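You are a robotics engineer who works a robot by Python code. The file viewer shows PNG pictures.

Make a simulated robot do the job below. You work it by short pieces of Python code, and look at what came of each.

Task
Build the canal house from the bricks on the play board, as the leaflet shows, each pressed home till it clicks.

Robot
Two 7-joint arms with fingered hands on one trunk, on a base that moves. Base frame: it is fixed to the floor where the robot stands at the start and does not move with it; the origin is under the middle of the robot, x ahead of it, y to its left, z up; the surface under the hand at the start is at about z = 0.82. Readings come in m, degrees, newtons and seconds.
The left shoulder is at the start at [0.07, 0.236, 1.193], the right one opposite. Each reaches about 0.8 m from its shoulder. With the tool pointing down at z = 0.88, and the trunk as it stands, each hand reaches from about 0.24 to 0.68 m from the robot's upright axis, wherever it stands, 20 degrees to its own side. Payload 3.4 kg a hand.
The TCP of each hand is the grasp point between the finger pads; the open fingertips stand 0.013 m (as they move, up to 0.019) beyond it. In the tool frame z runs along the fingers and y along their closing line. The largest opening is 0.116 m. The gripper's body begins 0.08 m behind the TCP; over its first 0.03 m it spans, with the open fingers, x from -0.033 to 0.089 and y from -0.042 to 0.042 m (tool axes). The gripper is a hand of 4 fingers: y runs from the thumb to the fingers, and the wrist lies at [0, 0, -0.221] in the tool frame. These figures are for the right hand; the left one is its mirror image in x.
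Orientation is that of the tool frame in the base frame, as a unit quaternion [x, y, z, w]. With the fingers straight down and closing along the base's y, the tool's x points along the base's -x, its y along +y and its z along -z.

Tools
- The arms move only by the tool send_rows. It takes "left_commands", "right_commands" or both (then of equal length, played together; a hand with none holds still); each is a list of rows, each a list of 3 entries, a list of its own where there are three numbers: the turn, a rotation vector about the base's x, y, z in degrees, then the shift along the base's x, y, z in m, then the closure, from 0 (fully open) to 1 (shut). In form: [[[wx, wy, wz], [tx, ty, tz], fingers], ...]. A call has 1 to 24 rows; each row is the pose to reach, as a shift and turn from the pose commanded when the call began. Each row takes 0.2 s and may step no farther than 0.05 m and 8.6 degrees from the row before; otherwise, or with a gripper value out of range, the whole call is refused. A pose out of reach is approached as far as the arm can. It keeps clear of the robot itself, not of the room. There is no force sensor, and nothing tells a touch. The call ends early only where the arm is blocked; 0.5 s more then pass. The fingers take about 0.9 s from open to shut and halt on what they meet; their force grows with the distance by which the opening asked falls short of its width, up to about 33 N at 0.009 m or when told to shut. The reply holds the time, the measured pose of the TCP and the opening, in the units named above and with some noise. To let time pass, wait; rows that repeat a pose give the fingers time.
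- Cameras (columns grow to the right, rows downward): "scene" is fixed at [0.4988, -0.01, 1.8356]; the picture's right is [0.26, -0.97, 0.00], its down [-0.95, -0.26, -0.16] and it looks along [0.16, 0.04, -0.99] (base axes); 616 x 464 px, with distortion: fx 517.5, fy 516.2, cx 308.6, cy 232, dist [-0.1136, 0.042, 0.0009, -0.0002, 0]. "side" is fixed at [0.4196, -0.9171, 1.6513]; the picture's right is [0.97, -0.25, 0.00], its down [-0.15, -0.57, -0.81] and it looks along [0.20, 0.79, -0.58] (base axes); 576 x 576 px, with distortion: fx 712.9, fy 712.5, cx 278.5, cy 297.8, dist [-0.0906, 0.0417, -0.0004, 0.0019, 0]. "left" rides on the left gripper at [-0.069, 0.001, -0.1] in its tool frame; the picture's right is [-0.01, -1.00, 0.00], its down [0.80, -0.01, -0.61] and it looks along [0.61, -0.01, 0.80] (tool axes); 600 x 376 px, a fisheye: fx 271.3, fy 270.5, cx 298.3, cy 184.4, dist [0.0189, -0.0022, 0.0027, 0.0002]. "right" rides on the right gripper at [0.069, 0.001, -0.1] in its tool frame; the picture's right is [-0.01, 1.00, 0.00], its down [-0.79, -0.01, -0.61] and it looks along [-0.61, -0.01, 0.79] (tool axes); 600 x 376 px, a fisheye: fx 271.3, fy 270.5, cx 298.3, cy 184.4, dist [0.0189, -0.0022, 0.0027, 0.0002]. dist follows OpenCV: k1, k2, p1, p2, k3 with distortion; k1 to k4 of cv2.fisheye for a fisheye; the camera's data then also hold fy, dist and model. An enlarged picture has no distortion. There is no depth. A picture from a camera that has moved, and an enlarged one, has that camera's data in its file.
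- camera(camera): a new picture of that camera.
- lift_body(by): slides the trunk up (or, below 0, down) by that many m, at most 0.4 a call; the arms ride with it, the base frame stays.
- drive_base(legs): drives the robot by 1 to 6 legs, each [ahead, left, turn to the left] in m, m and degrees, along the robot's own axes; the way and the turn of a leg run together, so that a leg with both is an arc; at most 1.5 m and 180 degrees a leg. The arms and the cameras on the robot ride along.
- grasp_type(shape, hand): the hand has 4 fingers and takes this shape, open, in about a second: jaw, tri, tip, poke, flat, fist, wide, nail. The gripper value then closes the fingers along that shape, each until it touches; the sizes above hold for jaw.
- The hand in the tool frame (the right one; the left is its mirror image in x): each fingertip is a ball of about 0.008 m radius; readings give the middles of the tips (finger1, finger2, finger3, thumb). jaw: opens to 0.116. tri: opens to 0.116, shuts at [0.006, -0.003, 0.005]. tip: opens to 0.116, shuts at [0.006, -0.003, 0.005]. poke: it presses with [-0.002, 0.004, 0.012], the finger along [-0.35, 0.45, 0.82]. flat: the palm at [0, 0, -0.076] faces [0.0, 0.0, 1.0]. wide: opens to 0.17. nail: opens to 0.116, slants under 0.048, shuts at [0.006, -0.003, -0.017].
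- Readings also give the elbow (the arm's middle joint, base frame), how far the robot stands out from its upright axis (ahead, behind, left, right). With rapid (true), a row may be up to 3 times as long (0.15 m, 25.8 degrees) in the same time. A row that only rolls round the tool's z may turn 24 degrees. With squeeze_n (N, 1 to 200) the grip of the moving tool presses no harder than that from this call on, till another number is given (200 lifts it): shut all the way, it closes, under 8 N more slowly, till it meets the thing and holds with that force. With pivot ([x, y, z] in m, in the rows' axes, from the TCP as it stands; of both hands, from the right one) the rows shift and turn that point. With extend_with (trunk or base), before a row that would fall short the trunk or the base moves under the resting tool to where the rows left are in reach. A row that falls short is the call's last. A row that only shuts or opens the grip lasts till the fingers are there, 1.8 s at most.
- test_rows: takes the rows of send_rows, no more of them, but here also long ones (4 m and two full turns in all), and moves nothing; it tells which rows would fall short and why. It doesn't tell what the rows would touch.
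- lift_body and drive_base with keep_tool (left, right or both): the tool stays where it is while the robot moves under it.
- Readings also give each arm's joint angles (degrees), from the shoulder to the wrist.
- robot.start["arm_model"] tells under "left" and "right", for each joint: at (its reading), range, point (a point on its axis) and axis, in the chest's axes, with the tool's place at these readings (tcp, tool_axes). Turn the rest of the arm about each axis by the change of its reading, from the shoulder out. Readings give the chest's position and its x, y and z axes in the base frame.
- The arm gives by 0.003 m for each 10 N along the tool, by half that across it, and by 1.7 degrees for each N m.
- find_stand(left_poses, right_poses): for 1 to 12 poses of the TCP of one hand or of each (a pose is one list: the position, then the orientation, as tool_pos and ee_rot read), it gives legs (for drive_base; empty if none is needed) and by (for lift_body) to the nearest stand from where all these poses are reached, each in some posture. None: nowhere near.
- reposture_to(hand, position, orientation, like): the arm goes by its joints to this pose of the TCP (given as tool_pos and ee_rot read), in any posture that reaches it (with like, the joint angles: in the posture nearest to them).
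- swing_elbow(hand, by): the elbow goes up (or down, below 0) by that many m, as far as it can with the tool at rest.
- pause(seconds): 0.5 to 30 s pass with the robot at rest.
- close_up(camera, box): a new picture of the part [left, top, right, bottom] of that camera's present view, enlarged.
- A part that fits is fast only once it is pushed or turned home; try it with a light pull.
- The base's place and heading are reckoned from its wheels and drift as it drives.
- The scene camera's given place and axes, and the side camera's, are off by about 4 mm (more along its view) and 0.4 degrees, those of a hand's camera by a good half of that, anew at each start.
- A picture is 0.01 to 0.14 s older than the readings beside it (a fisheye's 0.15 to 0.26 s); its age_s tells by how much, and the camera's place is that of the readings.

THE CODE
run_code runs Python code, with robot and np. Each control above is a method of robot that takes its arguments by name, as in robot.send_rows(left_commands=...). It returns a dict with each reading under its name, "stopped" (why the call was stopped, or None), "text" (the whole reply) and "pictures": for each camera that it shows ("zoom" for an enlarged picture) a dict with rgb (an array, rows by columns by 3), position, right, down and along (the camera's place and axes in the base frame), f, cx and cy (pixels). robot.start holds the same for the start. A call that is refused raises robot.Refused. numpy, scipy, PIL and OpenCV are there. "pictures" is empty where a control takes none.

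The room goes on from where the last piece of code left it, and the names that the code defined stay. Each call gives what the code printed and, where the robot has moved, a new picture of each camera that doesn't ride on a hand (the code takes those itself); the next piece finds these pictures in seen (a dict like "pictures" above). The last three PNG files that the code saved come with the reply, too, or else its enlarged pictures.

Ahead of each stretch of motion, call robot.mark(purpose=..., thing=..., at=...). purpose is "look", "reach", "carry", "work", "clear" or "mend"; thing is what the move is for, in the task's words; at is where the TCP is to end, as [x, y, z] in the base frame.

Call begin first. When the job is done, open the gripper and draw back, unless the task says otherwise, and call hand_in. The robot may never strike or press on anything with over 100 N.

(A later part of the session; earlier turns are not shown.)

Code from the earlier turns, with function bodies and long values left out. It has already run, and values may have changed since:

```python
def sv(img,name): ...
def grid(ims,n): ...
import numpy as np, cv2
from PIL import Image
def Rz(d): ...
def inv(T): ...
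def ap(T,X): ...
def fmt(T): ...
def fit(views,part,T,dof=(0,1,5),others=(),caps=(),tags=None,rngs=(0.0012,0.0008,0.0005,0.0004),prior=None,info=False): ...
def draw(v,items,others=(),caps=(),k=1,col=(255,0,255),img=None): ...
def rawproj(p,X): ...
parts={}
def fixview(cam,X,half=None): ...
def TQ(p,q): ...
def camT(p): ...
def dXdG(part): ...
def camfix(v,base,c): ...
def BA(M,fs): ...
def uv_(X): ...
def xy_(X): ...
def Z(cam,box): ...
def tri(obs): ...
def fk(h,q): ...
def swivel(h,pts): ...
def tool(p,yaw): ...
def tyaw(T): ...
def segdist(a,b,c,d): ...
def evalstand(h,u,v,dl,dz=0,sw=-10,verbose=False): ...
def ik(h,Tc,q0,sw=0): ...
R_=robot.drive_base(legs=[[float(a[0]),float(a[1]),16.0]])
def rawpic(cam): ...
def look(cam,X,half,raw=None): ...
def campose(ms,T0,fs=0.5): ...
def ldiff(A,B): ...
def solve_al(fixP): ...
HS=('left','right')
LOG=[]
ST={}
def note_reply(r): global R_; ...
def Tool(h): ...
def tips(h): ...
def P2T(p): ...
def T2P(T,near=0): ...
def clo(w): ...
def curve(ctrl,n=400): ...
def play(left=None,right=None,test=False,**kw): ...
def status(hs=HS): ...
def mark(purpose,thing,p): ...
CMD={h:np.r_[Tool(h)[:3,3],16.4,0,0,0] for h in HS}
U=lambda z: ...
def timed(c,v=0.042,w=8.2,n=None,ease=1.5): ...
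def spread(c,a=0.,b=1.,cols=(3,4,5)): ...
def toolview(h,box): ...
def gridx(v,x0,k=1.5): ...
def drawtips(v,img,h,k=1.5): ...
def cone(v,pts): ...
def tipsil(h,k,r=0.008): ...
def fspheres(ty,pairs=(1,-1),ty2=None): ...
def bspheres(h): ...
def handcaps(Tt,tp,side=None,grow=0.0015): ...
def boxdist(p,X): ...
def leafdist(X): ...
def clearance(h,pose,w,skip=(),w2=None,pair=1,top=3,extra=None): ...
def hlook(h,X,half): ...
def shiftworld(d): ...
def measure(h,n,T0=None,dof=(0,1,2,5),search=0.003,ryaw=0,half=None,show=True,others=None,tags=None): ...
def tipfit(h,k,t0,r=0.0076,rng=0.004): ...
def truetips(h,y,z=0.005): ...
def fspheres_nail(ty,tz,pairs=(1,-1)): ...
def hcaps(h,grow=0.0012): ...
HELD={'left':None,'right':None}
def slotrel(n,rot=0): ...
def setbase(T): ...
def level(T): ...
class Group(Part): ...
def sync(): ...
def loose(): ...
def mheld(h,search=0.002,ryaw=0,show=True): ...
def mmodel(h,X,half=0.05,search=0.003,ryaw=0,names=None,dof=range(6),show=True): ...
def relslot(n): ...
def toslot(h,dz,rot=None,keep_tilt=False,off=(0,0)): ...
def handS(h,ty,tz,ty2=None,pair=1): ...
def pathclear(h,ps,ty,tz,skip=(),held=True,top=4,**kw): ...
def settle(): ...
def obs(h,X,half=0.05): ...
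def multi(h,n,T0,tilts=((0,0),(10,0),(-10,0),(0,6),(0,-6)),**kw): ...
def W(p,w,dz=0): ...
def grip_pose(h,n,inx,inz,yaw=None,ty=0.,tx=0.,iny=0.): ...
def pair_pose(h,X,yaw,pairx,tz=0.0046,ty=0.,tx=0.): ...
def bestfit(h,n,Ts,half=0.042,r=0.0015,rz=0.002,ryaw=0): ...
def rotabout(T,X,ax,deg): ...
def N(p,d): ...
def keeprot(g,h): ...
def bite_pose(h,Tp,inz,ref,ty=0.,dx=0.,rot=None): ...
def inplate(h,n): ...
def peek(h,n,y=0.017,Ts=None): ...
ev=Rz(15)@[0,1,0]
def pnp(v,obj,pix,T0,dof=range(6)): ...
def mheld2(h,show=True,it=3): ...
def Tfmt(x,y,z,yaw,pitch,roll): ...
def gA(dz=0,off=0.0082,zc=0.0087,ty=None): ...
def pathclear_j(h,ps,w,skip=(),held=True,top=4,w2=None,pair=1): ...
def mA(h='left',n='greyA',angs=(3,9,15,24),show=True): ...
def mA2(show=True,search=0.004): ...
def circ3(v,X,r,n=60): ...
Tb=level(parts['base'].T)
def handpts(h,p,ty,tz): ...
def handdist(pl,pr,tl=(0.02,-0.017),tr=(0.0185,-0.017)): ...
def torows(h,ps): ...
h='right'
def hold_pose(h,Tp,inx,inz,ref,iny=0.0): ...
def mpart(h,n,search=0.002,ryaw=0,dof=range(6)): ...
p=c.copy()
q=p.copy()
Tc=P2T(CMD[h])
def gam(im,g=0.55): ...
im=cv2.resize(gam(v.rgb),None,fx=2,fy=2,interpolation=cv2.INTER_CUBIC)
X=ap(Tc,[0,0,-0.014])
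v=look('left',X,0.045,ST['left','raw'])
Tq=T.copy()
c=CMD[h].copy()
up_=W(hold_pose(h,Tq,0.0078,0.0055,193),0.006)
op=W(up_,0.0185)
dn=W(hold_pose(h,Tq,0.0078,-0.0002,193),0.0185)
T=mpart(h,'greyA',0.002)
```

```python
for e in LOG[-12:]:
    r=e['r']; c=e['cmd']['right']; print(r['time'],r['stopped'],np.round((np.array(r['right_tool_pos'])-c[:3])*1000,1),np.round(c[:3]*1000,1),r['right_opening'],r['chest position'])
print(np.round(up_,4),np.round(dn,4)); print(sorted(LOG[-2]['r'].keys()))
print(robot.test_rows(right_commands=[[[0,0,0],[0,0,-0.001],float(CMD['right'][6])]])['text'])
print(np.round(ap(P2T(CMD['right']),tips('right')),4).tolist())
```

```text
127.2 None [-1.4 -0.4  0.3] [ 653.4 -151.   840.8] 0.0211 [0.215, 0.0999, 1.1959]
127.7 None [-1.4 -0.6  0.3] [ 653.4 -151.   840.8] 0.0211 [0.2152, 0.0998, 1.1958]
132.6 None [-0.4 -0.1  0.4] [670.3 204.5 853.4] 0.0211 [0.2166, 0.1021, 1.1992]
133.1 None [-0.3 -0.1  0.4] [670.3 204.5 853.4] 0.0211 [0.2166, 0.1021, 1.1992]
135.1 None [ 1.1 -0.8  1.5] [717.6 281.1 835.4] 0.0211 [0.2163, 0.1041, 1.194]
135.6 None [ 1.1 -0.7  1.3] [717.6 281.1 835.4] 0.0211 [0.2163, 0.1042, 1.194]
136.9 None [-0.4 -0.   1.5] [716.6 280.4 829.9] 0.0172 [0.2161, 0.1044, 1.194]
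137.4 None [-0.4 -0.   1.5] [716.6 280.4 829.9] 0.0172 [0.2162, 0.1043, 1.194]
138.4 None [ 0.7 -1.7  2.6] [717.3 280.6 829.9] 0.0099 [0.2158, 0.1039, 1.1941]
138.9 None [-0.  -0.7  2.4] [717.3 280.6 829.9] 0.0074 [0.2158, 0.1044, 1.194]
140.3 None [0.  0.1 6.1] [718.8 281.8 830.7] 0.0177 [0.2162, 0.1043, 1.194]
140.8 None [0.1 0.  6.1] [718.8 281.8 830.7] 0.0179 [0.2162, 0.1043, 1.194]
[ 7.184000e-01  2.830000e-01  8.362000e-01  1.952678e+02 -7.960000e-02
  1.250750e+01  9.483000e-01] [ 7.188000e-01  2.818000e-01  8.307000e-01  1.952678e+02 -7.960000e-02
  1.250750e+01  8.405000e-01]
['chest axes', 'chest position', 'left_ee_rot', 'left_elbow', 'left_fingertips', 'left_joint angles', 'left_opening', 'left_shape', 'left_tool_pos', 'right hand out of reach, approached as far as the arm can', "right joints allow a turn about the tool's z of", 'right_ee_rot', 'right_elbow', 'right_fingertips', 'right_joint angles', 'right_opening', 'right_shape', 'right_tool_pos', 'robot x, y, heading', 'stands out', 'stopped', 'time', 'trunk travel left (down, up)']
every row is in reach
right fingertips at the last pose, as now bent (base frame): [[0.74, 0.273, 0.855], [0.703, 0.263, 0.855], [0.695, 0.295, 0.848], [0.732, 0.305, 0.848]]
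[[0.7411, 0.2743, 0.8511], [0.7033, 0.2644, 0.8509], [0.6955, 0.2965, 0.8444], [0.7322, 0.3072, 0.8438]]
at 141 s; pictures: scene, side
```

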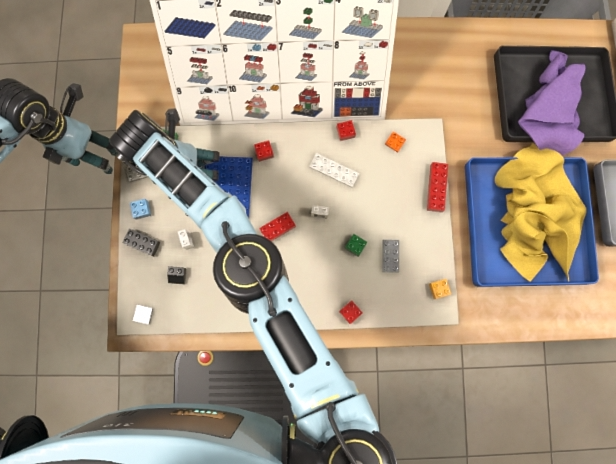

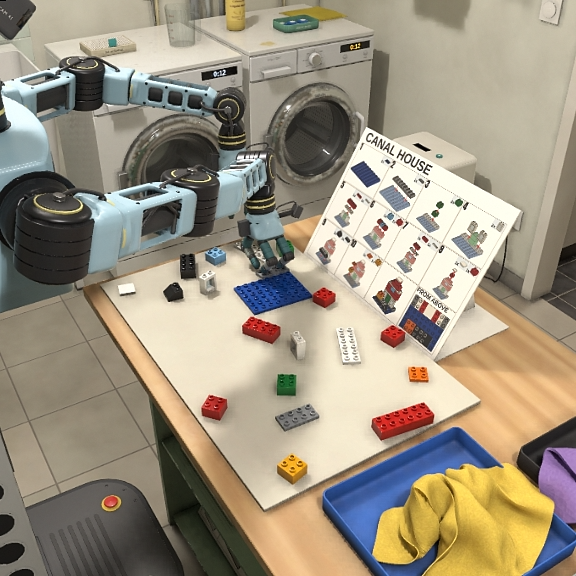

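```python
base_keys=set(LOG[-1]['r'].keys())
for i,e in enumerate(LOG):
    ex={k:v for k,v in e['r'].items() if k not in base_keys}
    if ex: print(i,e['r']['time'],ex)
import re
def simcmd(h):
    """the robot's own commanded position, from test_rows' fingertips (mm resolution, averaged over small test shifts)"""
    acc=[]
    for s in np.linspace(0,0.001,5,endpoint=False):
        t=robot.test_rows(**{h+'_commands':[[[0,0,0],[float(s)]*3,float(CMD[h][6])]]})['text']
        X=np.array(eval(re.search(r'\(base frame\): (\[\[.*\]\])',t).group(1))); acc.append(X-s)
    X=np.mean(acc,0); Y=ap(P2T(CMD[h]),tips(h)); return (X-Y).mean(0),(X-Y)
for hh in HS:
    d,dd=simcmd(hh); print(hh,np.round(d*1000,2),np.round(dd*1000,1).tolist())
```

```text
3 10.2 {"left joints allow a turn about the tool's z of": [190.0, -150.0], "right joints allow a turn about the tool's z of": [210.0, -120.0]}
4 11.6 {"left joints allow a turn about the tool's z of": [190.0, -150.0]}
6 14.0 {"left joints allow a turn about the tool's z of": [190.0, -150.0]}
8 16.1 {"left joints allow a turn about the tool's z of": [190.0, -150.0]}
10 18.4 {"left joints allow a turn about the tool's z of": [190.0, -150.0]}
12 20.3 {"left joints allow a turn about the tool's z of": [190.0, -150.0]}
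15 24.0 {"left joints allow a turn about the tool's z of": [190.0, -150.0]}
16 25.8 {"left joints allow a turn about the tool's z of": [190.0, -150.0]}
18 27.2 {"left joints allow a turn about the tool's z of": [190.0, -180.0]}
19 28.6 {"left joints allow a turn about the tool's z of": [190.0, -150.0]}
21 31.4 {"left joints allow a turn about the tool's z of": [130.0, -210.0]}
23 32.8 {"left joints allow a turn about the tool's z of": [130.0, -210.0]}
26 35.3 {"left joints allow a turn about the tool's z of": [130.0, -210.0]}
28 37.1 {"left joints allow a turn about the tool's z of": [130.0, -210.0]}
30 40.1 {"left joints allow a turn about the tool's z of": [130.0, -210.0]}
32 41.6 {"left joints allow a turn about the tool's z of": [130.0, -210.0]}
34 43.1 {"left joints allow a turn about the tool's z of": [130.0, -200.0]}
36 47.3 {"left joints allow a turn about the tool's z of": [40.0, -300.0]}
38 50.0 {"left joints allow a turn about the tool's z of": [40.0, -300.0]}
40 51.8 {"left joints allow a turn about the tool's z of": [40.0, -300.0]}
42 53.2 {"left joints allow a turn about the tool's z of": [40.0, -300.0]}
44 55.4 {"left joints allow a turn about the tool's z of": [40.0, -300.0]}
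46 59.0 {"left joints allow a turn about the tool's z of": [130.0, -210.0]}
48 63.1 {"left joints allow a turn about the tool's z of": [120.0, -220.0]}
50 64.4 {"left joints allow a turn about the tool's z of": [120.0, -220.0]}
52 66.5 {"left joints allow a turn about the tool's z of": [120.0, -220.0]}
53 67.9 {"left joints allow a turn about the tool's z of": [120.0, -220.0]}
55 69.4 {"left joints allow a turn about the tool's z of": [130.0, -210.0]}
57 70.7 {"left joints allow a turn about the tool's z of": [130.0, -210.0]}
59 72.1 {"left joints allow a turn about the tool's z of": [130.0, -210.0]}
61 74.6 {"left joints allow a turn about the tool's z of": [130.0, -210.0]}
63 76.3 {"left joints allow a turn about the tool's z of": [130.0, -240.0]}
65 77.7 {"left joints allow a turn about the tool's z of": [130.0, -210.0]}
67 79.9 {"left joints allow a turn about the tool's z of": [130.0, -210.0]}
69 81.9 {"left joints allow a turn about the tool's z of": [130.0, -210.0]}
71 84.4 {"left joints allow a turn about the tool's z of": [130.0, -210.0]}
72 86.2 {"left joints allow a turn about the tool's z of": [140.0, -200.0]}
75 89.3 {"right joints allow a turn about the tool's z of": [210.0, -120.0]}
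77 91.5 {"right joints allow a turn about the tool's z of": [210.0, -120.0]}
79 94.5 {"right joints allow a turn about the tool's z of": [220.0, -120.0]}
81 96.3 {"right joints allow a turn about the tool's z of": [220.0, -120.0]}
83 98.6 {"left joints allow a turn about the tool's z of": [100.0, -240.0]}
85 102.0 {"left joints allow a turn about the tool's z of": [40.0, -300.0]}
87 103.8 {"left joints allow a turn about the tool's z of": [40.0, -300.0]}
89 106.5 {"left joints allow a turn about the tool's z of": [40.0, -300.0]}
91 108.8 {"left joints allow a turn about the tool's z of": [40.0, -300.0]}
93 110.9 {"left joints allow a turn about the tool's z of": [40.0, -300.0]}
95 113.2 {"left joints allow a turn about the tool's z of": [40.0, -300.0]}
97 115.1 {"left joints allow a turn about the tool's z of": [40.0, -300.0]}
99 116.9 {"left joints allow a turn about the tool's z of": [40.0, -300.0]}
101 119.2 {"left joints allow a turn about the tool's z of": [40.0, -300.0]}
103 120.9 {"left joints allow a turn about the tool's z of": [40.0, -300.0]}
105 122.9 {"left joints allow a turn about the tool's z of": [40.0, -300.0]}
107 124.3 {"left joints allow a turn about the tool's z of": [40.0, -300.0]}
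109 125.5 {"left joints allow a turn about the tool's z of": [40.0, -300.0]}
111 127.2 {"left joints allow a turn about the tool's z of": [40.0, -300.0]}
113 132.6 {"left joints allow a turn about the tool's z of": [100.0, -240.0], "right joints allow a turn about the tool's z of": [210.0, -160.0]}
115 135.1 {"left joints allow a turn about the tool's z of": [90.0, -250.0], "right joints allow a turn about the tool's z of": [210.0, -130.0]}
117 136.9 {"right joints allow a turn about the tool's z of": [210.0, -130.0]}
119 138.4 {"right joints allow a turn about the tool's z of": [210.0, -130.0]}
121 140.3 {'right hand out of reach, approached as far as the arm can': "row 5 (row 5: the arm would meet the robot's body; short by 0.004 m and 0.0 degrees)", "right joints allow a turn about the tool's z of": [0.0, -130.0]}
left [-1.15 -0.13 -0.82] [[-1.0, 0.1, -0.4], [-1.3, -0.5, -0.6], [-1.3, 0.1, -0.9], [-1.1, -0.3, -1.4]]
right [-0.51 -1.73  4.79] [[-0.9, -1.5, 4.9], [0.1, -1.6, 5.1], [-0.7, -1.5, 4.2], [-0.6, -2.4, 5.0]]
at 141 s; pictures: scene, side
```

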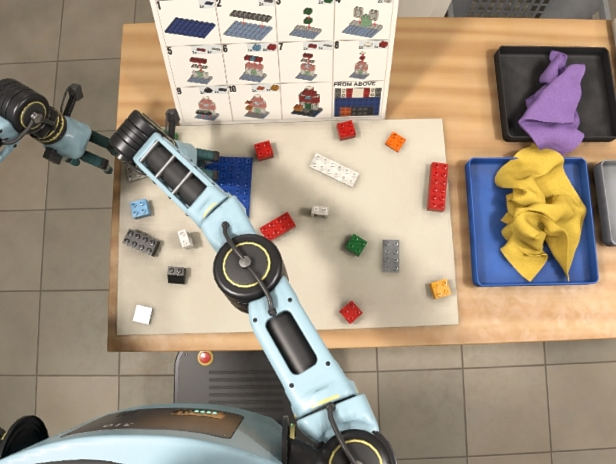

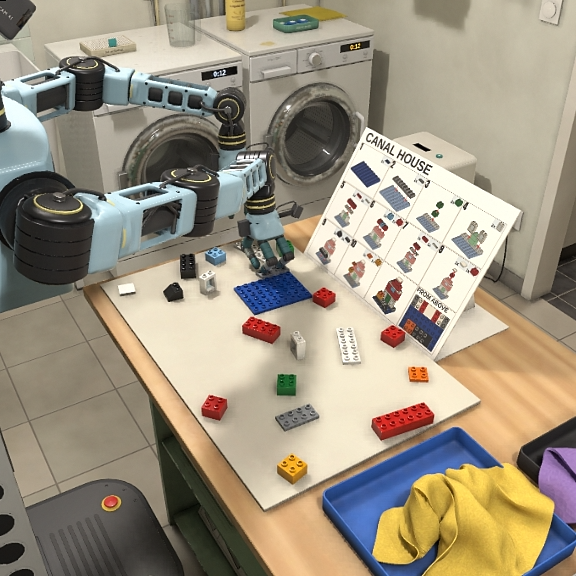

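```python
def resync(h):
    p=T2P(TQ(R_[h+'_tool_pos'],R_[h+'_ee_rot']),CMD[h][3]); CMD[h][:6]=p; print('resynced',h,np.round(p,4))
def play(left=None,right=None,test=False,**kw):
    ps={h:np.array(p,float) for h,p in(('left',left),('right',right)) if p is not None}
    n=max(len(p) for p in ps.values())
    ps={h:np.vstack([p]+[p[-1:]]*(n-len(p))) for h,p in ps.items()}
    if test: return robot.test_rows(**{h+'_commands':torows(h,p[:24]) for h,p in ps.items()})['text']
    nch=int(np.ceil(n/24)); m=int(np.ceil(n/nch))
    for a in range(0,n,m):
        args={h+'_commands':torows(h,p[a:a+m]) for h,p in ps.items()}
        if 'extend_with' not in kw:
            t=robot.test_rows(**args)['text']
            if not t.startswith('every'): raise RuntimeError(t[:400])
        r=robot.send_rows(**args,**kw)
        for h,p in ps.items(): CMD[h]=p[a:a+m][-1].copy()
        note_reply(r)
        bad=[k for k in r if 'out of reach' in k]
        if r.get('stopped') or bad:
            print(r['text'])
            for h in ps: resync(h)
            raise RuntimeError('call ended early')
    return r
h='right'; old=CMD[h].copy(); CMD[h][:3]=[0.7185,0.2818,0.8360]
parts['greyA'].T[:3,3]+=CMD[h][:3]-old[:3]
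setbase(Tb)
T=parts['greyB'].T.copy(); T[2,3]=0.8285
gh=W(hold_pose(h,T,0.0078,0.008,193),0.0185); c=CMD[h].copy(); m1=c.copy(); m1[2]=0.90; m1[:3]-=0.02*ev; m2=gh.copy(); m2[2]=0.90
rows=timed(spread(curve([c,m1,m2,gh]),0.0,0.6),v=0.04); print(len(rows),pathclear(h,rows,0.017,-0.017))
mark('reach','grey 2x4 plate',gh)
play(right=rows); settle(); status(['right'])
T=mpart(h,'greyB',0.005,3); sv(ST['img','greyB'],'a.png')
```

```text
14 {'greyB': 7.4, 'greyA': 12.7, 'greenB': 16.0, 'base': 20.1}
right t 145.2 at [ 656.3 -132.1  838.2] [ 1.9319e+02 -4.0000e-02  4.0000e-02] err [ 1.11 -1.98  1.65] [-0.2  -0.04  0.04] open 0.0179 q [60.3, 84.1, -85.5, 120.6, -106.2, 70.1, -47.6]
   tips [[19.5, 17.2, -17.1], [-19.5, 16.8, -17.0], [-18.6, -16.9, -17.8], [19.6, -17.6, -17.4]]
right greyB d [0.05 0.   0.08] xyz   662.18  -128.42   826.67  yaw -166.23 pitch   0.15 roll  -0.02 n 408/424 med 0.23
   in tool xyz     7.22    -0.08     9.83  yaw  179.62 pitch  -0.15 roll 179.98
   tips in part [[-12.2, 17.4, 26.9], [26.8, 16.7, 26.9], [25.6, -17.0, 27.7], [-12.6, -17.4, 27.2]]
at 145 s; pictures: scene, side, a.png
```

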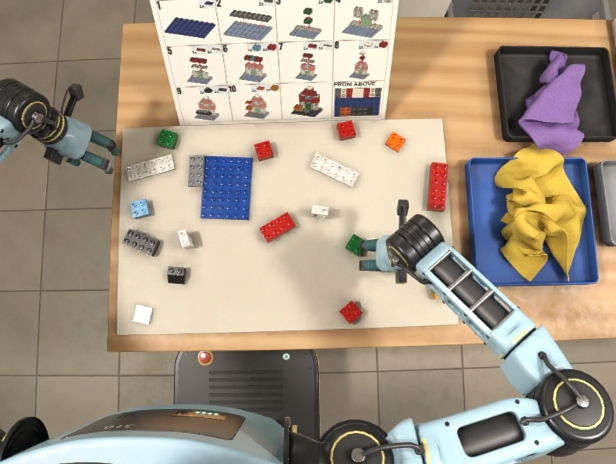

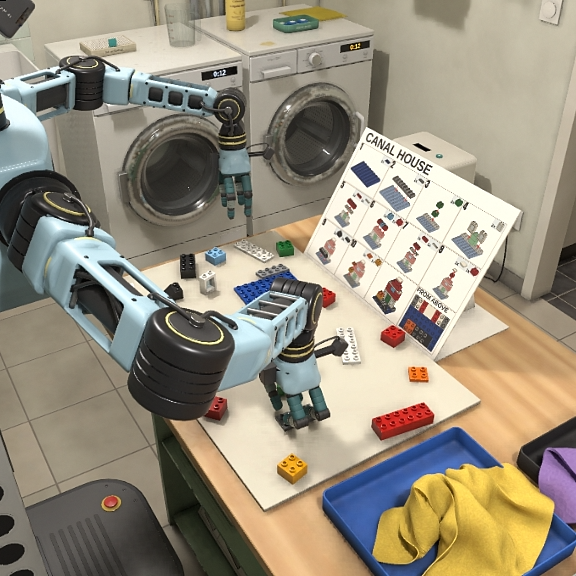

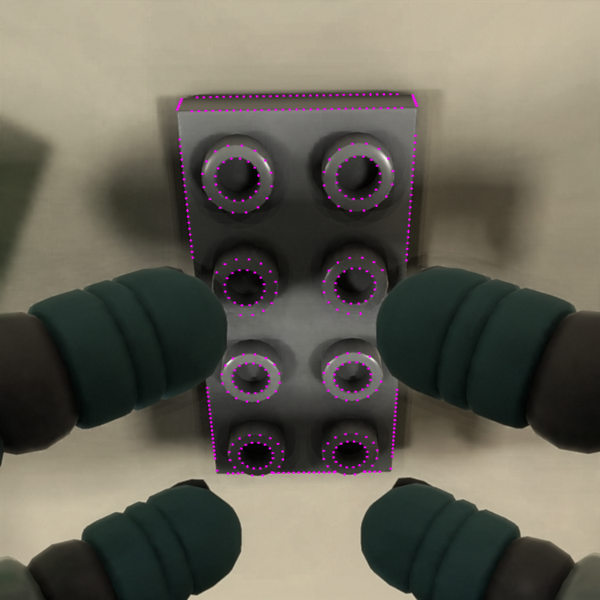

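```python
c=CMD[h].copy(); g=W(hold_pose(h,T,0.0076,-0.0048,193),0.0185)
play(right=timed(curve([c,g]),n=4),squeeze_n=5); settle(); status(['right'])
T=mpart(h,'greyB',0.003); 
def views(h,n,half=0.04):
    X=parts[n].T[:3,3]; return grid([ST['img',n],cv2.resize(gam(look('side',X+[0,0,0.008],half).rgb,0.7),(600,600),interpolation=cv2.INTER_CUBIC)],2)
sv(views(h,'greyB'),'a.png')
```

```text
right t 146.9 at [ 655.7 -129.9  825.8] [1.9358e+02 4.4000e-01 1.5000e-01] err [0.85 0.32 3.92] [-0.19  0.29  0.17] open 0.0188 q [58.8, 83.0, -86.4, 119.4, -108.1, 68.1, -47.4]
   tips [[19.3, 17.0, -17.7], [-18.6, 17.6, -17.8], [-19.0, -18.5, -16.6], [19.6, -17.6, -17.4]]
right greyB d [ 0.03 -0.    0.03] xyz   661.96  -129.10   825.40  yaw -166.34 pitch  -0.24 roll  -0.29 n 344/364 med 0.24
   in tool xyz     7.22     0.61    -3.53  yaw -179.89 pitch   0.38 roll 179.73
   tips in part [[-12.0, 16.3, 14.3], [25.9, 17.0, 14.2], [26.3, -19.1, 12.8], [-12.3, -18.3, 13.9]]
at 147 s; pictures: scene, side, a.png
```

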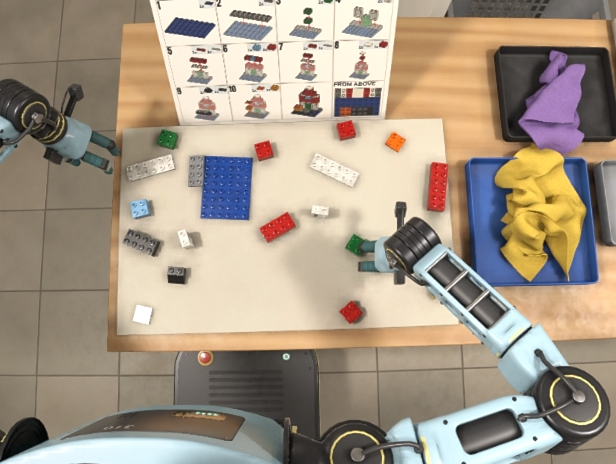

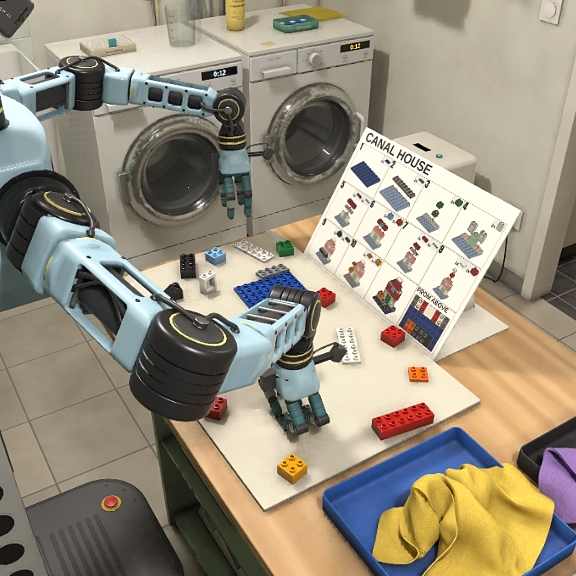

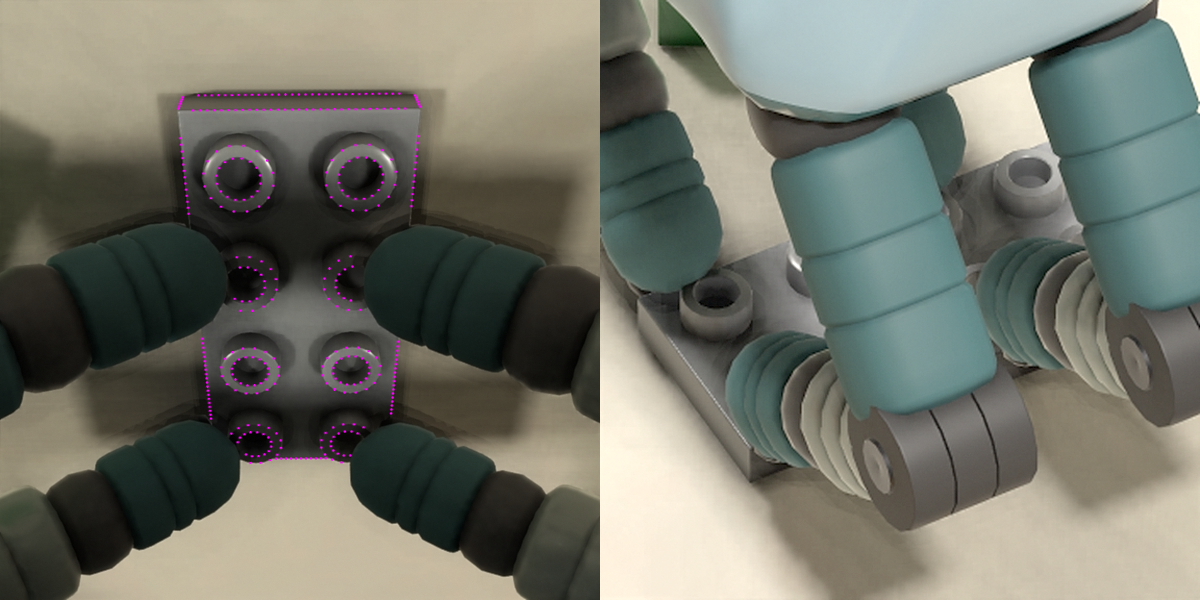

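```python
c=CMD[h].copy()
play(right=[W(c,0.015),W(c,0.0115)],squeeze_n=5); print((tips(h)*1000).round(1).tolist()); settle(); status(['right'])
T=mpart(h,'greyB',0.002); sv(views(h,'greyB'),'a.png')
```

```text
[[18.9, 11.6, -20.0], [-19.2, 11.2, -19.7], [-19.1, -11.8, -19.6], [19.7, -12.3, -19.1]]
right t 148.4 at [ 656.7 -129.5  824.6] [ 1.9347e+02  3.8000e-01 -1.4000e-01] err [1.89 0.72 2.8 ] [-0.3   0.23 -0.12] open 0.0099 q [58.7, 83.0, -86.5, 119.3, -107.9, 67.9, -47.4]
   tips [[18.7, 11.1, -20.1], [-19.2, 11.2, -19.7], [-19.1, -11.8, -19.6], [18.8, -12.6, -17.7]]
right greyB d [-0.31 -0.49 -0.42] xyz   661.72  -132.55   826.21  yaw -163.85 pitch  -2.38 roll   4.92 n 165/285 med 0.74
   in tool xyz     6.17     3.90    -4.34  yaw  177.62 pitch   2.52 roll -175.07
   tips in part [[-11.5, 9.1, 15.6], [26.3, 7.4, 13.6], [25.2, -15.5, 15.5], [-12.7, -14.7, 15.2]]
at 148 s; pictures: scene, side, a.png
```

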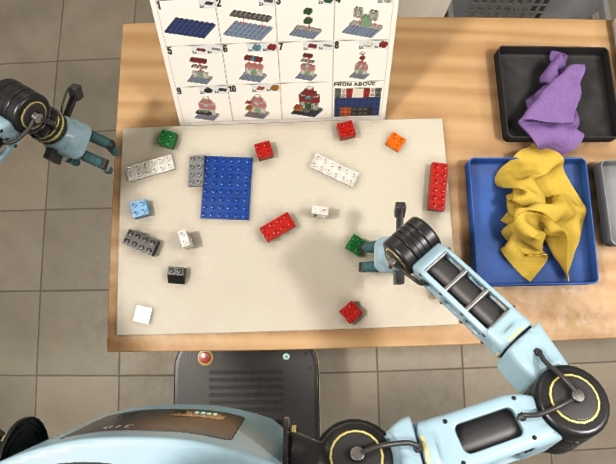

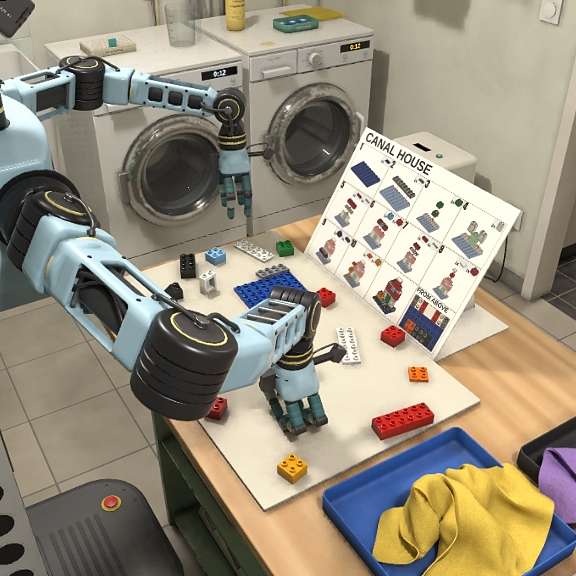

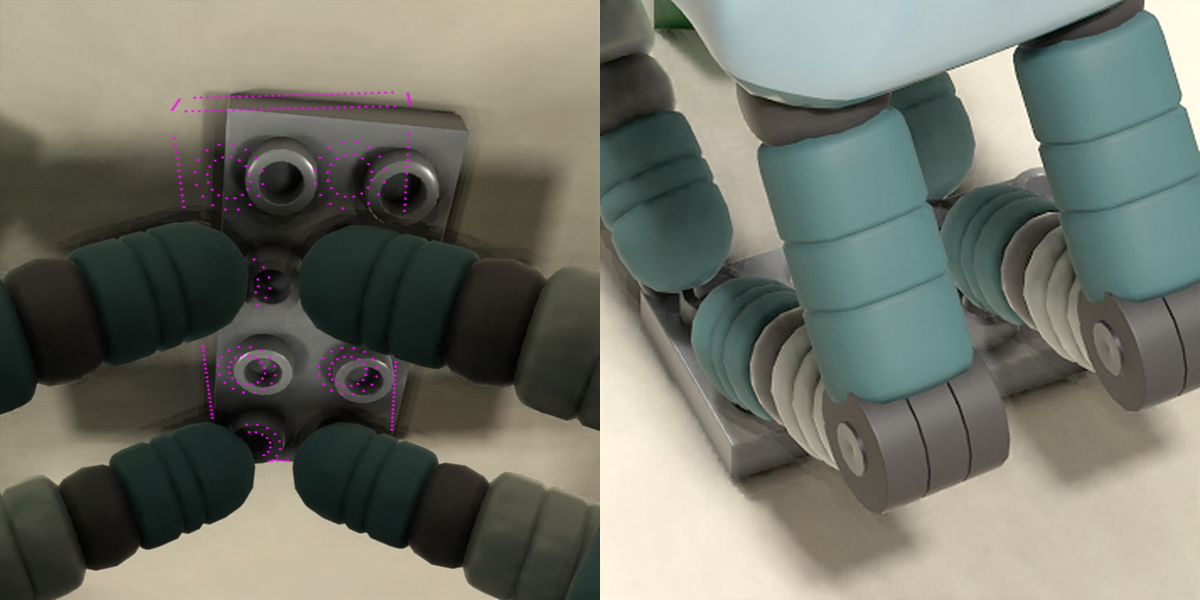

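```python
c=CMD[h].copy(); p=c.copy(); p[2]+=0.022
mark('clear','grey 2x4 plate',p)
play(right=timed(curve([c,p]),n=3)); settle(); status(['right'])
T0=level(parts['greyB'].T); T0[2,3]=0.8268
T=measure(h,'greyB',T0,dof=(0,1,2,5),search=0.005,ryaw=10); parts['greyB'].T=T; T=mpart(h,'greyB',0)
T0=parts['greenB'].T.copy(); T0[:3,3]=[0.6645,-0.059,T[2,3]]; T0[:3,:3]=Rz(-107)
T2=measure(h,'greenB',T0,dof=(0,1,2,5),search=0.005,ryaw=8); parts['greenB'].T=T2
sv(grid([ST['img','greyB'],ST['img','greenB']],2),'a.png')
```

```text
right t 150.1 at [ 657.3 -131.8  846.1] [ 1.936e+02  3.400e-01 -5.000e-02] err [ 2.5  -1.59  2.24] [-0.18  0.2  -0.03] open 0.0115 q [60.3, 84.8, -84.5, 121.5, -105.7, 70.8, -48.0]
   tips [[19.0, 14.1, -17.0], [-18.6, 14.3, -16.8], [-19.4, -14.2, -16.9], [19.3, -13.7, -16.0]]
right greyB d [-2.22 -5.5   5.16] xyz   659.49  -138.05   831.96  yaw -173.29 pitch   0.00 roll   0.00 n 270/404 med 0.56
right greyB d [ 0.2   0.03 -0.01] xyz   661.50  -137.79   834.20  yaw -173.28 pitch   4.13 roll  -0.28 n 285/405 med 0.59
   in tool xyz     4.68     8.95     9.66  yaw -172.95 pitch  -3.99 roll 179.76
   tips in part [[-16.7, 3.2, 25.6], [20.5, 8.1, 28.0], [24.8, -20.1, 28.3], [-13.5, -24.4, 24.7]]
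right greenB d [-1.32  1.12 -6.99] xyz   663.18   -57.88   827.21  yaw -106.67 pitch   0.00 roll   0.00 n 290/294 med 0.38
at 150 s; pictures: scene, side, a.png
```

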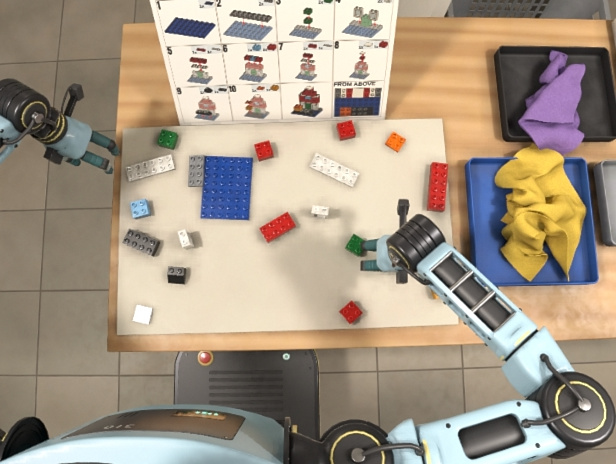

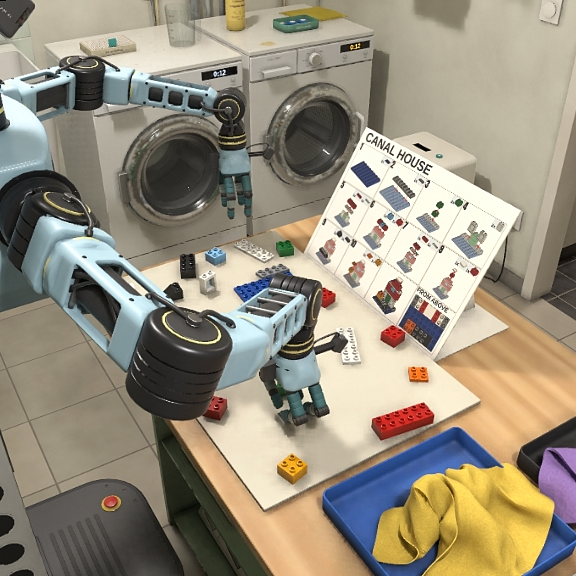

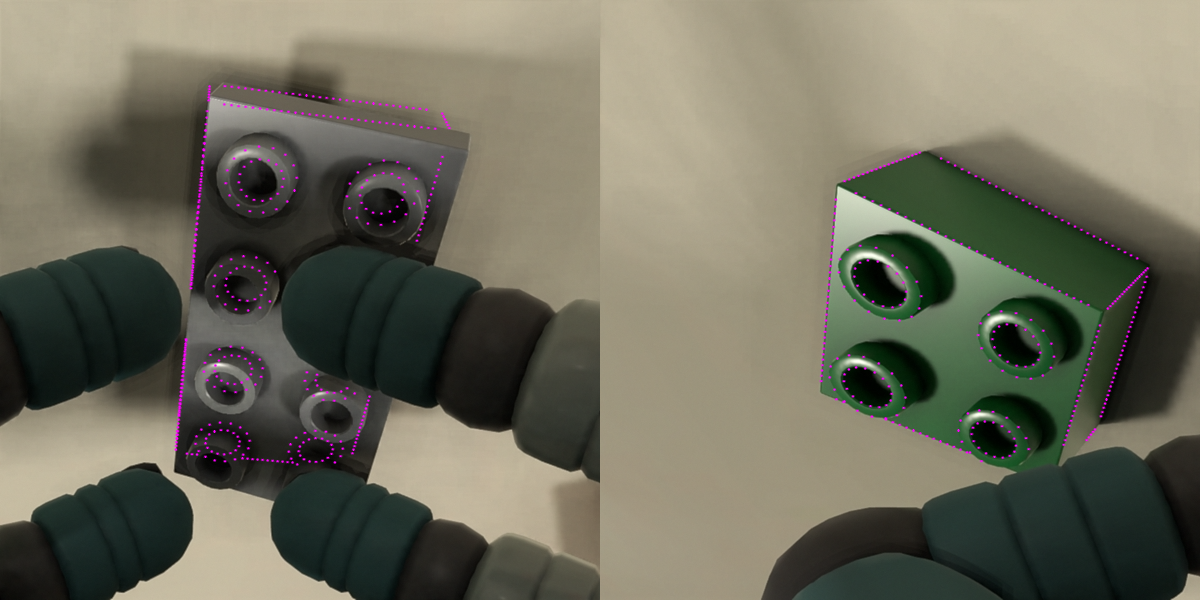

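```python
Tc=P2T(CMD[h]); v=hlook(h,ap(Tc,[0.006,0.008,-0.006]),0.045); VV=v
Image.fromarray(cv2.resize(gam(v.rgb,0.6),None,fx=2,fy=2,interpolation=cv2.INTER_CUBIC)).save('a.png')
v=look('side',ap(Tc,[0.006,0.008,-0.006]),0.05); Image.fromarray(cv2.resize(gam(v.rgb,0.6),None,fx=2,fy=2,interpolation=cv2.INTER_CUBIC)).save('b.png')
```

```text
at 150 s; pictures: a.png, b.png
```

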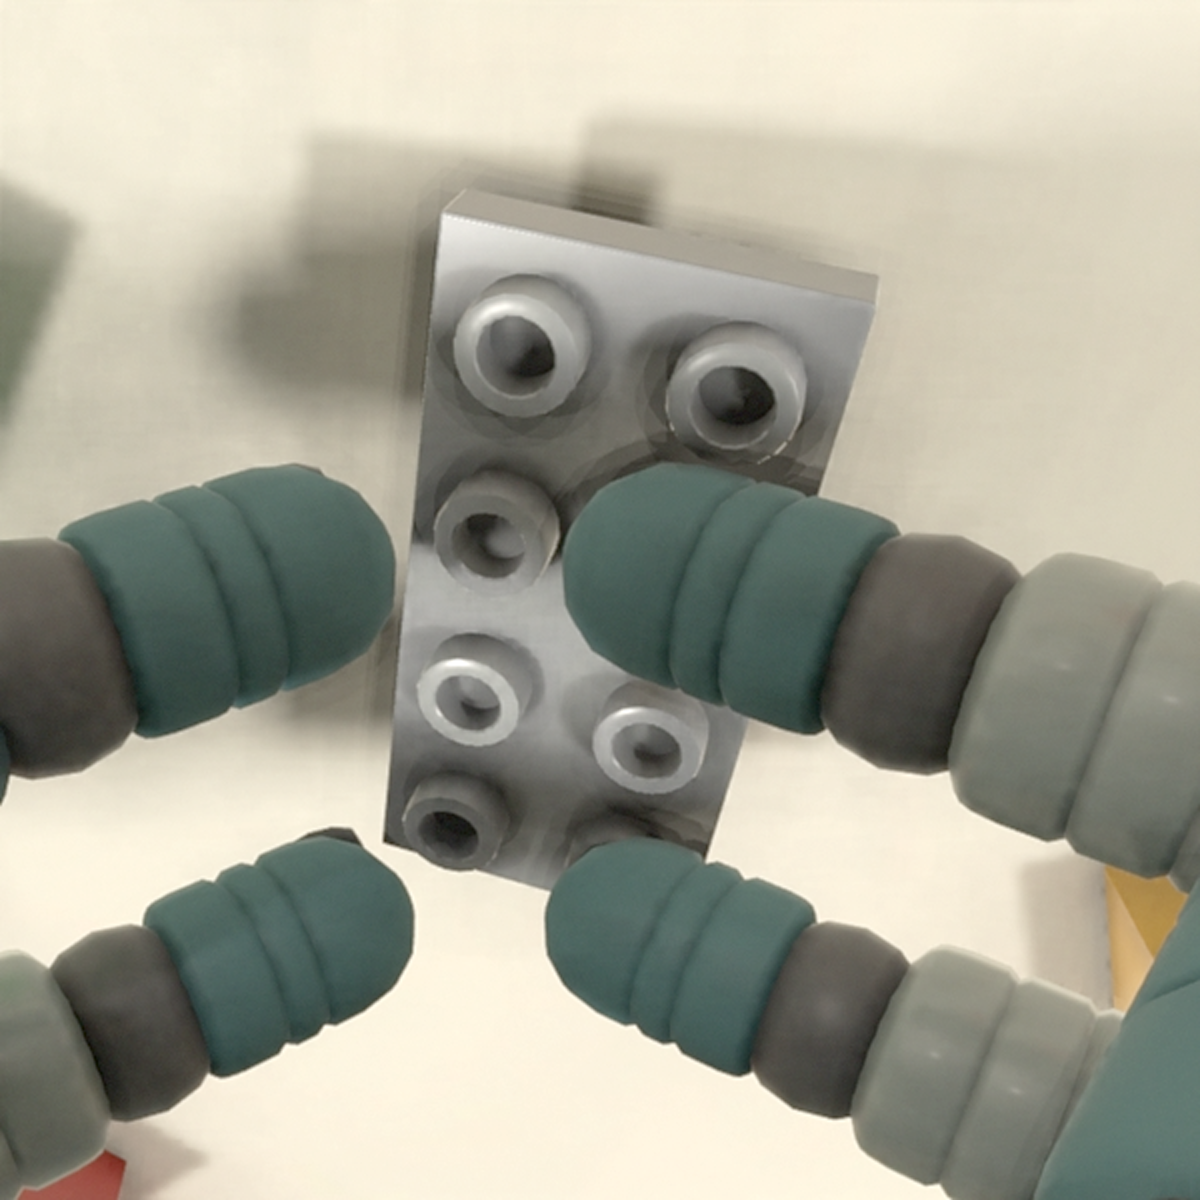

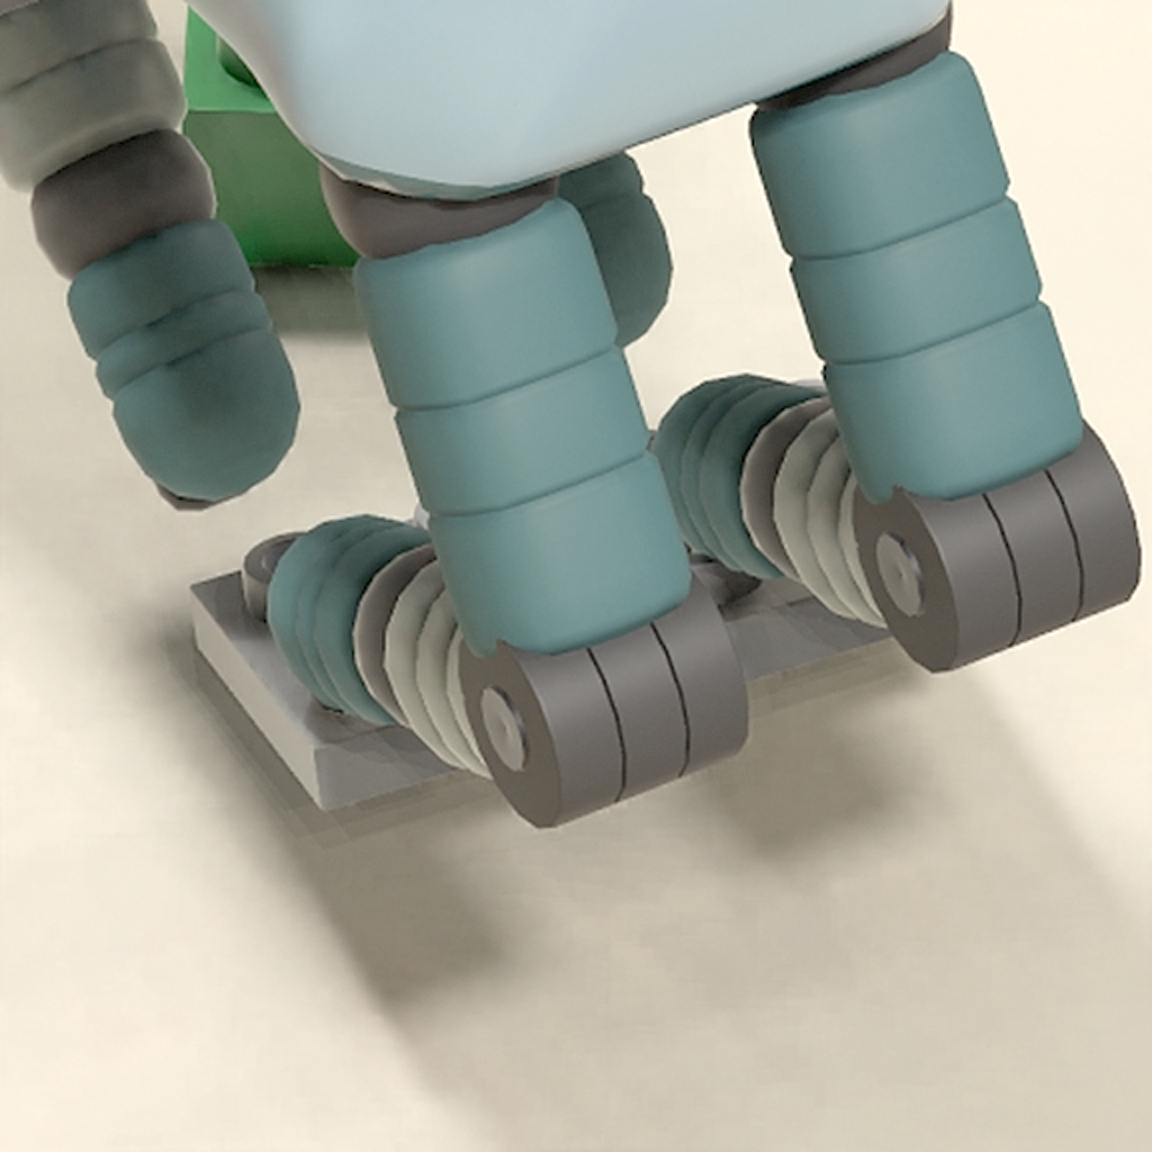

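```python
L,Wd,H=parts['greyB'].dims(); a,b=L/2,Wd/2; hs=H+0.0045
obj=[[-a,-b,H],[-a,b,H],[-a,-b,0],[-a,b,0],[a,-b,H],[-.024,-.008,hs],[-.024,.008,hs],[-.008,-.008,hs],[.008,-.008,hs],[.008,.008,hs],[.024,-.008,hs]]
pix=np.array([[441,213],[874,305],[465,190],[879,275],[384,842],[516,352],[734,401],[490,540],[468,700],[648,750],[450,826]])/2-0.25
T,res=pnp(VV,obj,pix,parts['greyB'].T); print(fmt(T),res)
parts['greyB'].T=T; T=mpart(h,'greyB',0)
print('corners z',ap(T,[[x,y,0] for x in(-a,a) for y in(-b,b)])[:,2]); sv(ST['img','greyB'],'a.png')
```

```text
xyz   662.82  -138.97   843.07  yaw -173.37 pitch   0.97 roll  15.52 [ 1.5 -1.1 -0.2 -1.9  1.5 -1.1 -0.9 -1.1 -0.2 -1.8  0.1  1.9 -1.3  1.6
  0.1  1.9  0.3  0.1 -1.1 -1.4  0.1  3.1]
right greyB d [ 0.   -0.01 -0.03] xyz   663.17  -138.74   844.34  yaw -173.29 pitch   1.28 roll  15.78 n 330/344 med 0.20
   in tool xyz     6.10    10.26    -0.47  yaw -172.94 pitch  -1.14 roll -164.19
   tips in part [[-13.6, 6.6, 15.0], [23.7, 11.4, 14.2], [28.0, -15.7, 22.1], [-10.5, -20.3, 21.7]]
corners z [0.84077654 0.84931041 0.83936121 0.84789509]
at 150 s; pictures: a.png
```

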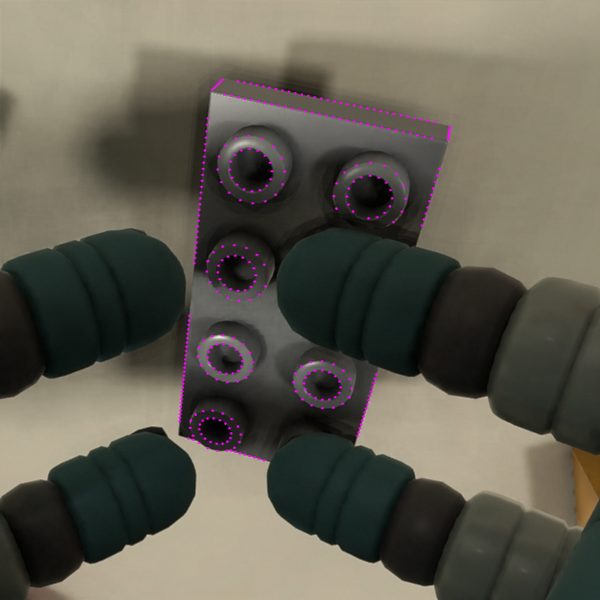

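```python
HELD[h]=('greyB',inv(P2T(CMD[h]))@parts['greyB'].T)
gR=toslot(h,0.012,rot=180,off=(0.0,-0.001)); print(np.round(gR,4))
c=CMD[h].copy(); m1=c.copy(); m1[2]=0.915; m2=gR.copy(); m2[2]=0.915
rows=timed(spread(curve([c,m1,m2,gR]),0.2,0.8),v=0.035,ease=2.5); print(len(rows),pathclear(h,rows,0.014,-0.017),pathclear(h,[toslot(h,0,rot=180)],0.014,-0.017,held=False))
mark('carry','grey 2x4 plate',toslot(h,0,rot=180))
play(right=rows); settle(); status(['right'])
T=mheld2(h); Tbm=mmodel(h,ap(parts['base'].T,[0.0,0.0,0.0064]),0.06,search=0.004,ryaw=1); print('rel',fmt(relslot('greyB')[0]))
sv(grid([ST['img','greyB'],ST['img','model']],2),'a.png')
```

```text
[  0.6638   0.2459   0.8495 200.5568   0.8345 -15.8302   0.9009]
15 {'greyA': 7.4, 'base': 7.9, 'greenB': 28.9, 'winA': 29.9} {'base': 2.1, 'greyA': 18.5, 'winA': 25.3, 'red4': 46.1}
right t 155.4 at [663.2 242.6 848.3] [200.2    1.03 -15.94] err [-0.6  -3.35 -1.11] [-0.35  0.19 -0.11] open 0.0118 q [66.9, 22.2, -84.2, 86.9, -104.0, 71.3, -31.1]
   tips [[18.8, 14.3, -18.1], [-18.6, 14.3, -17.7], [-19.4, -14.2, -16.9], [19.3, -13.7, -16.0]]
right greyB d [0.01 0.   0.01] xyz   673.60   238.49   847.82  yaw -166.70 pitch   1.43 roll   0.18 n 337/341 med 0.23
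   in tool xyz     6.53    10.47    -1.17  yaw -173.18 pitch  -2.55 roll -164.00 moved [ 0.43  0.21 -0.7 ]
right model d [-1.28  3.34 -0.3 ] xyz   710.12   219.34   828.50  yaw   13.25 pitch   0.15 roll  -0.19 n 1315/1327 med 0.27
rel xyz     0.79    -5.06    12.93  yaw    0.04 pitch  -1.58 roll   0.02
at 156 s; pictures: scene, side, a.png
```

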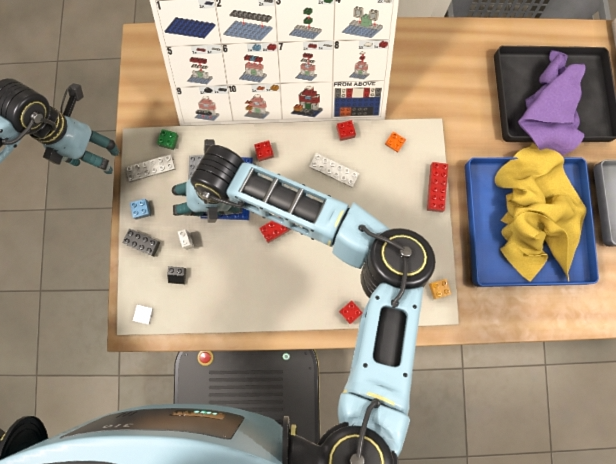

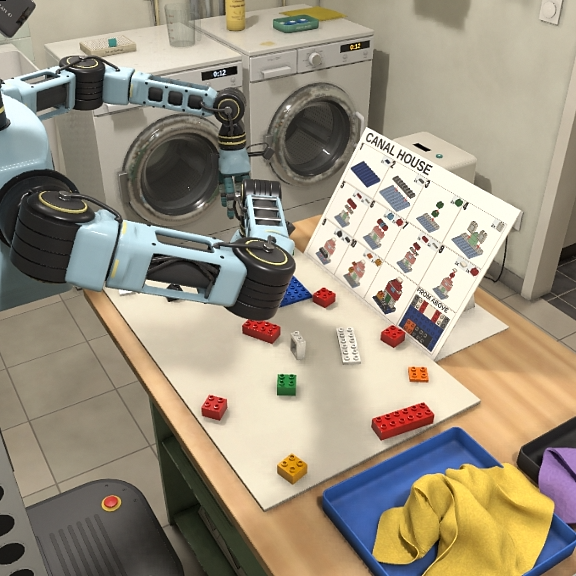

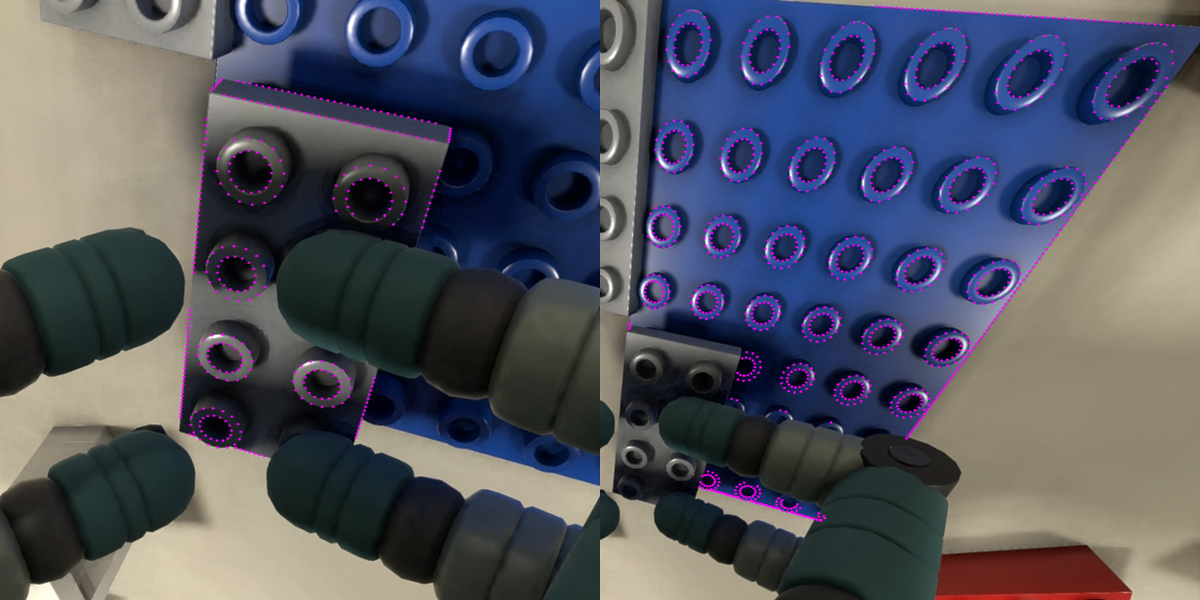

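```python
T0=parts['greyA'].T.copy(); T0[:3,3]+=Tbm[:3,3]-Tb[:3,3]
T=measure(h,'greyA',T0,dof=range(6),search=0.004,ryaw=3,show=False); T=measure(h,'greyA',T,dof=range(6),search=0); parts['greyA'].T=T
print('greyA corners in base',(ap(inv(Tbm)@T,[[x,y,0] for x in(-a,a) for y in(-b,b)])*1000).round(1).tolist())
imA=ST['img','greyA']
c=CMD[h].copy(); g=toslot(h,0.0068,rot=180,off=(-0.0002,-0.0005))
play(right=timed(curve([c,g]),n=3)); settle(); status(['right'])
def mboth(h,X=(0,0,0.0064),half=0.06,search=0.002):
    T=mheld2(h); Tbm=mmodel(h,ap(parts['base'].T,X),half,search=search); print('rel',fmt(relslot(HELD[h][0])[0]))
    return grid([ST['img',HELD[h][0]],ST['img','model']],2)
sv(mboth(h),'a.png'); sv(imA,'b.png')
```

```text
right greyA d [-0.03  0.   -0.  ] xyz   726.48   286.85   831.70  yaw -164.40 pitch  -0.76 roll  11.40 n 343/350 med 0.24
greyA corners in base [[62.4, 78.6, 0.1], [63.7, 47.9, 6.2], [-0.9, 76.0, 0.8], [0.4, 45.3, 6.9]]
right t 157.2 at [662.3 248.  843.4] [200.23  -0.84 -16.02] err [ 0.48 -2.14 -0.1 ] [-0.28 -0.11 -0.01] open 0.0116 q [66.5, 20.4, -84.1, 83.9, -102.6, 71.8, -32.4]
   tips [[19.6, 14.3, -16.7], [-19.1, 13.8, -17.4], [-19.4, -14.2, -16.9], [19.3, -13.7, -16.0]]
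right greyB d [-0. -0. -0.] xyz   671.19   242.92   841.11  yaw -164.94 pitch  -0.10 roll   0.21 n 334/341 med 0.19
   in tool xyz     6.25    10.27    -0.52  yaw -174.94 pitch  -2.11 roll -163.91 moved [-0.27 -0.2   0.65]
right model d [-0.16 -0.93 -0.74] xyz   709.96   218.41   827.76  yaw   13.21 pitch  -0.08 roll  -0.17 n 1381/1399 med 0.26
rel xyz    -0.12     0.68     7.09  yaw    1.86 pitch   0.17 roll  -0.04
at 157 s; pictures: scene, side, a.png, b.png
```

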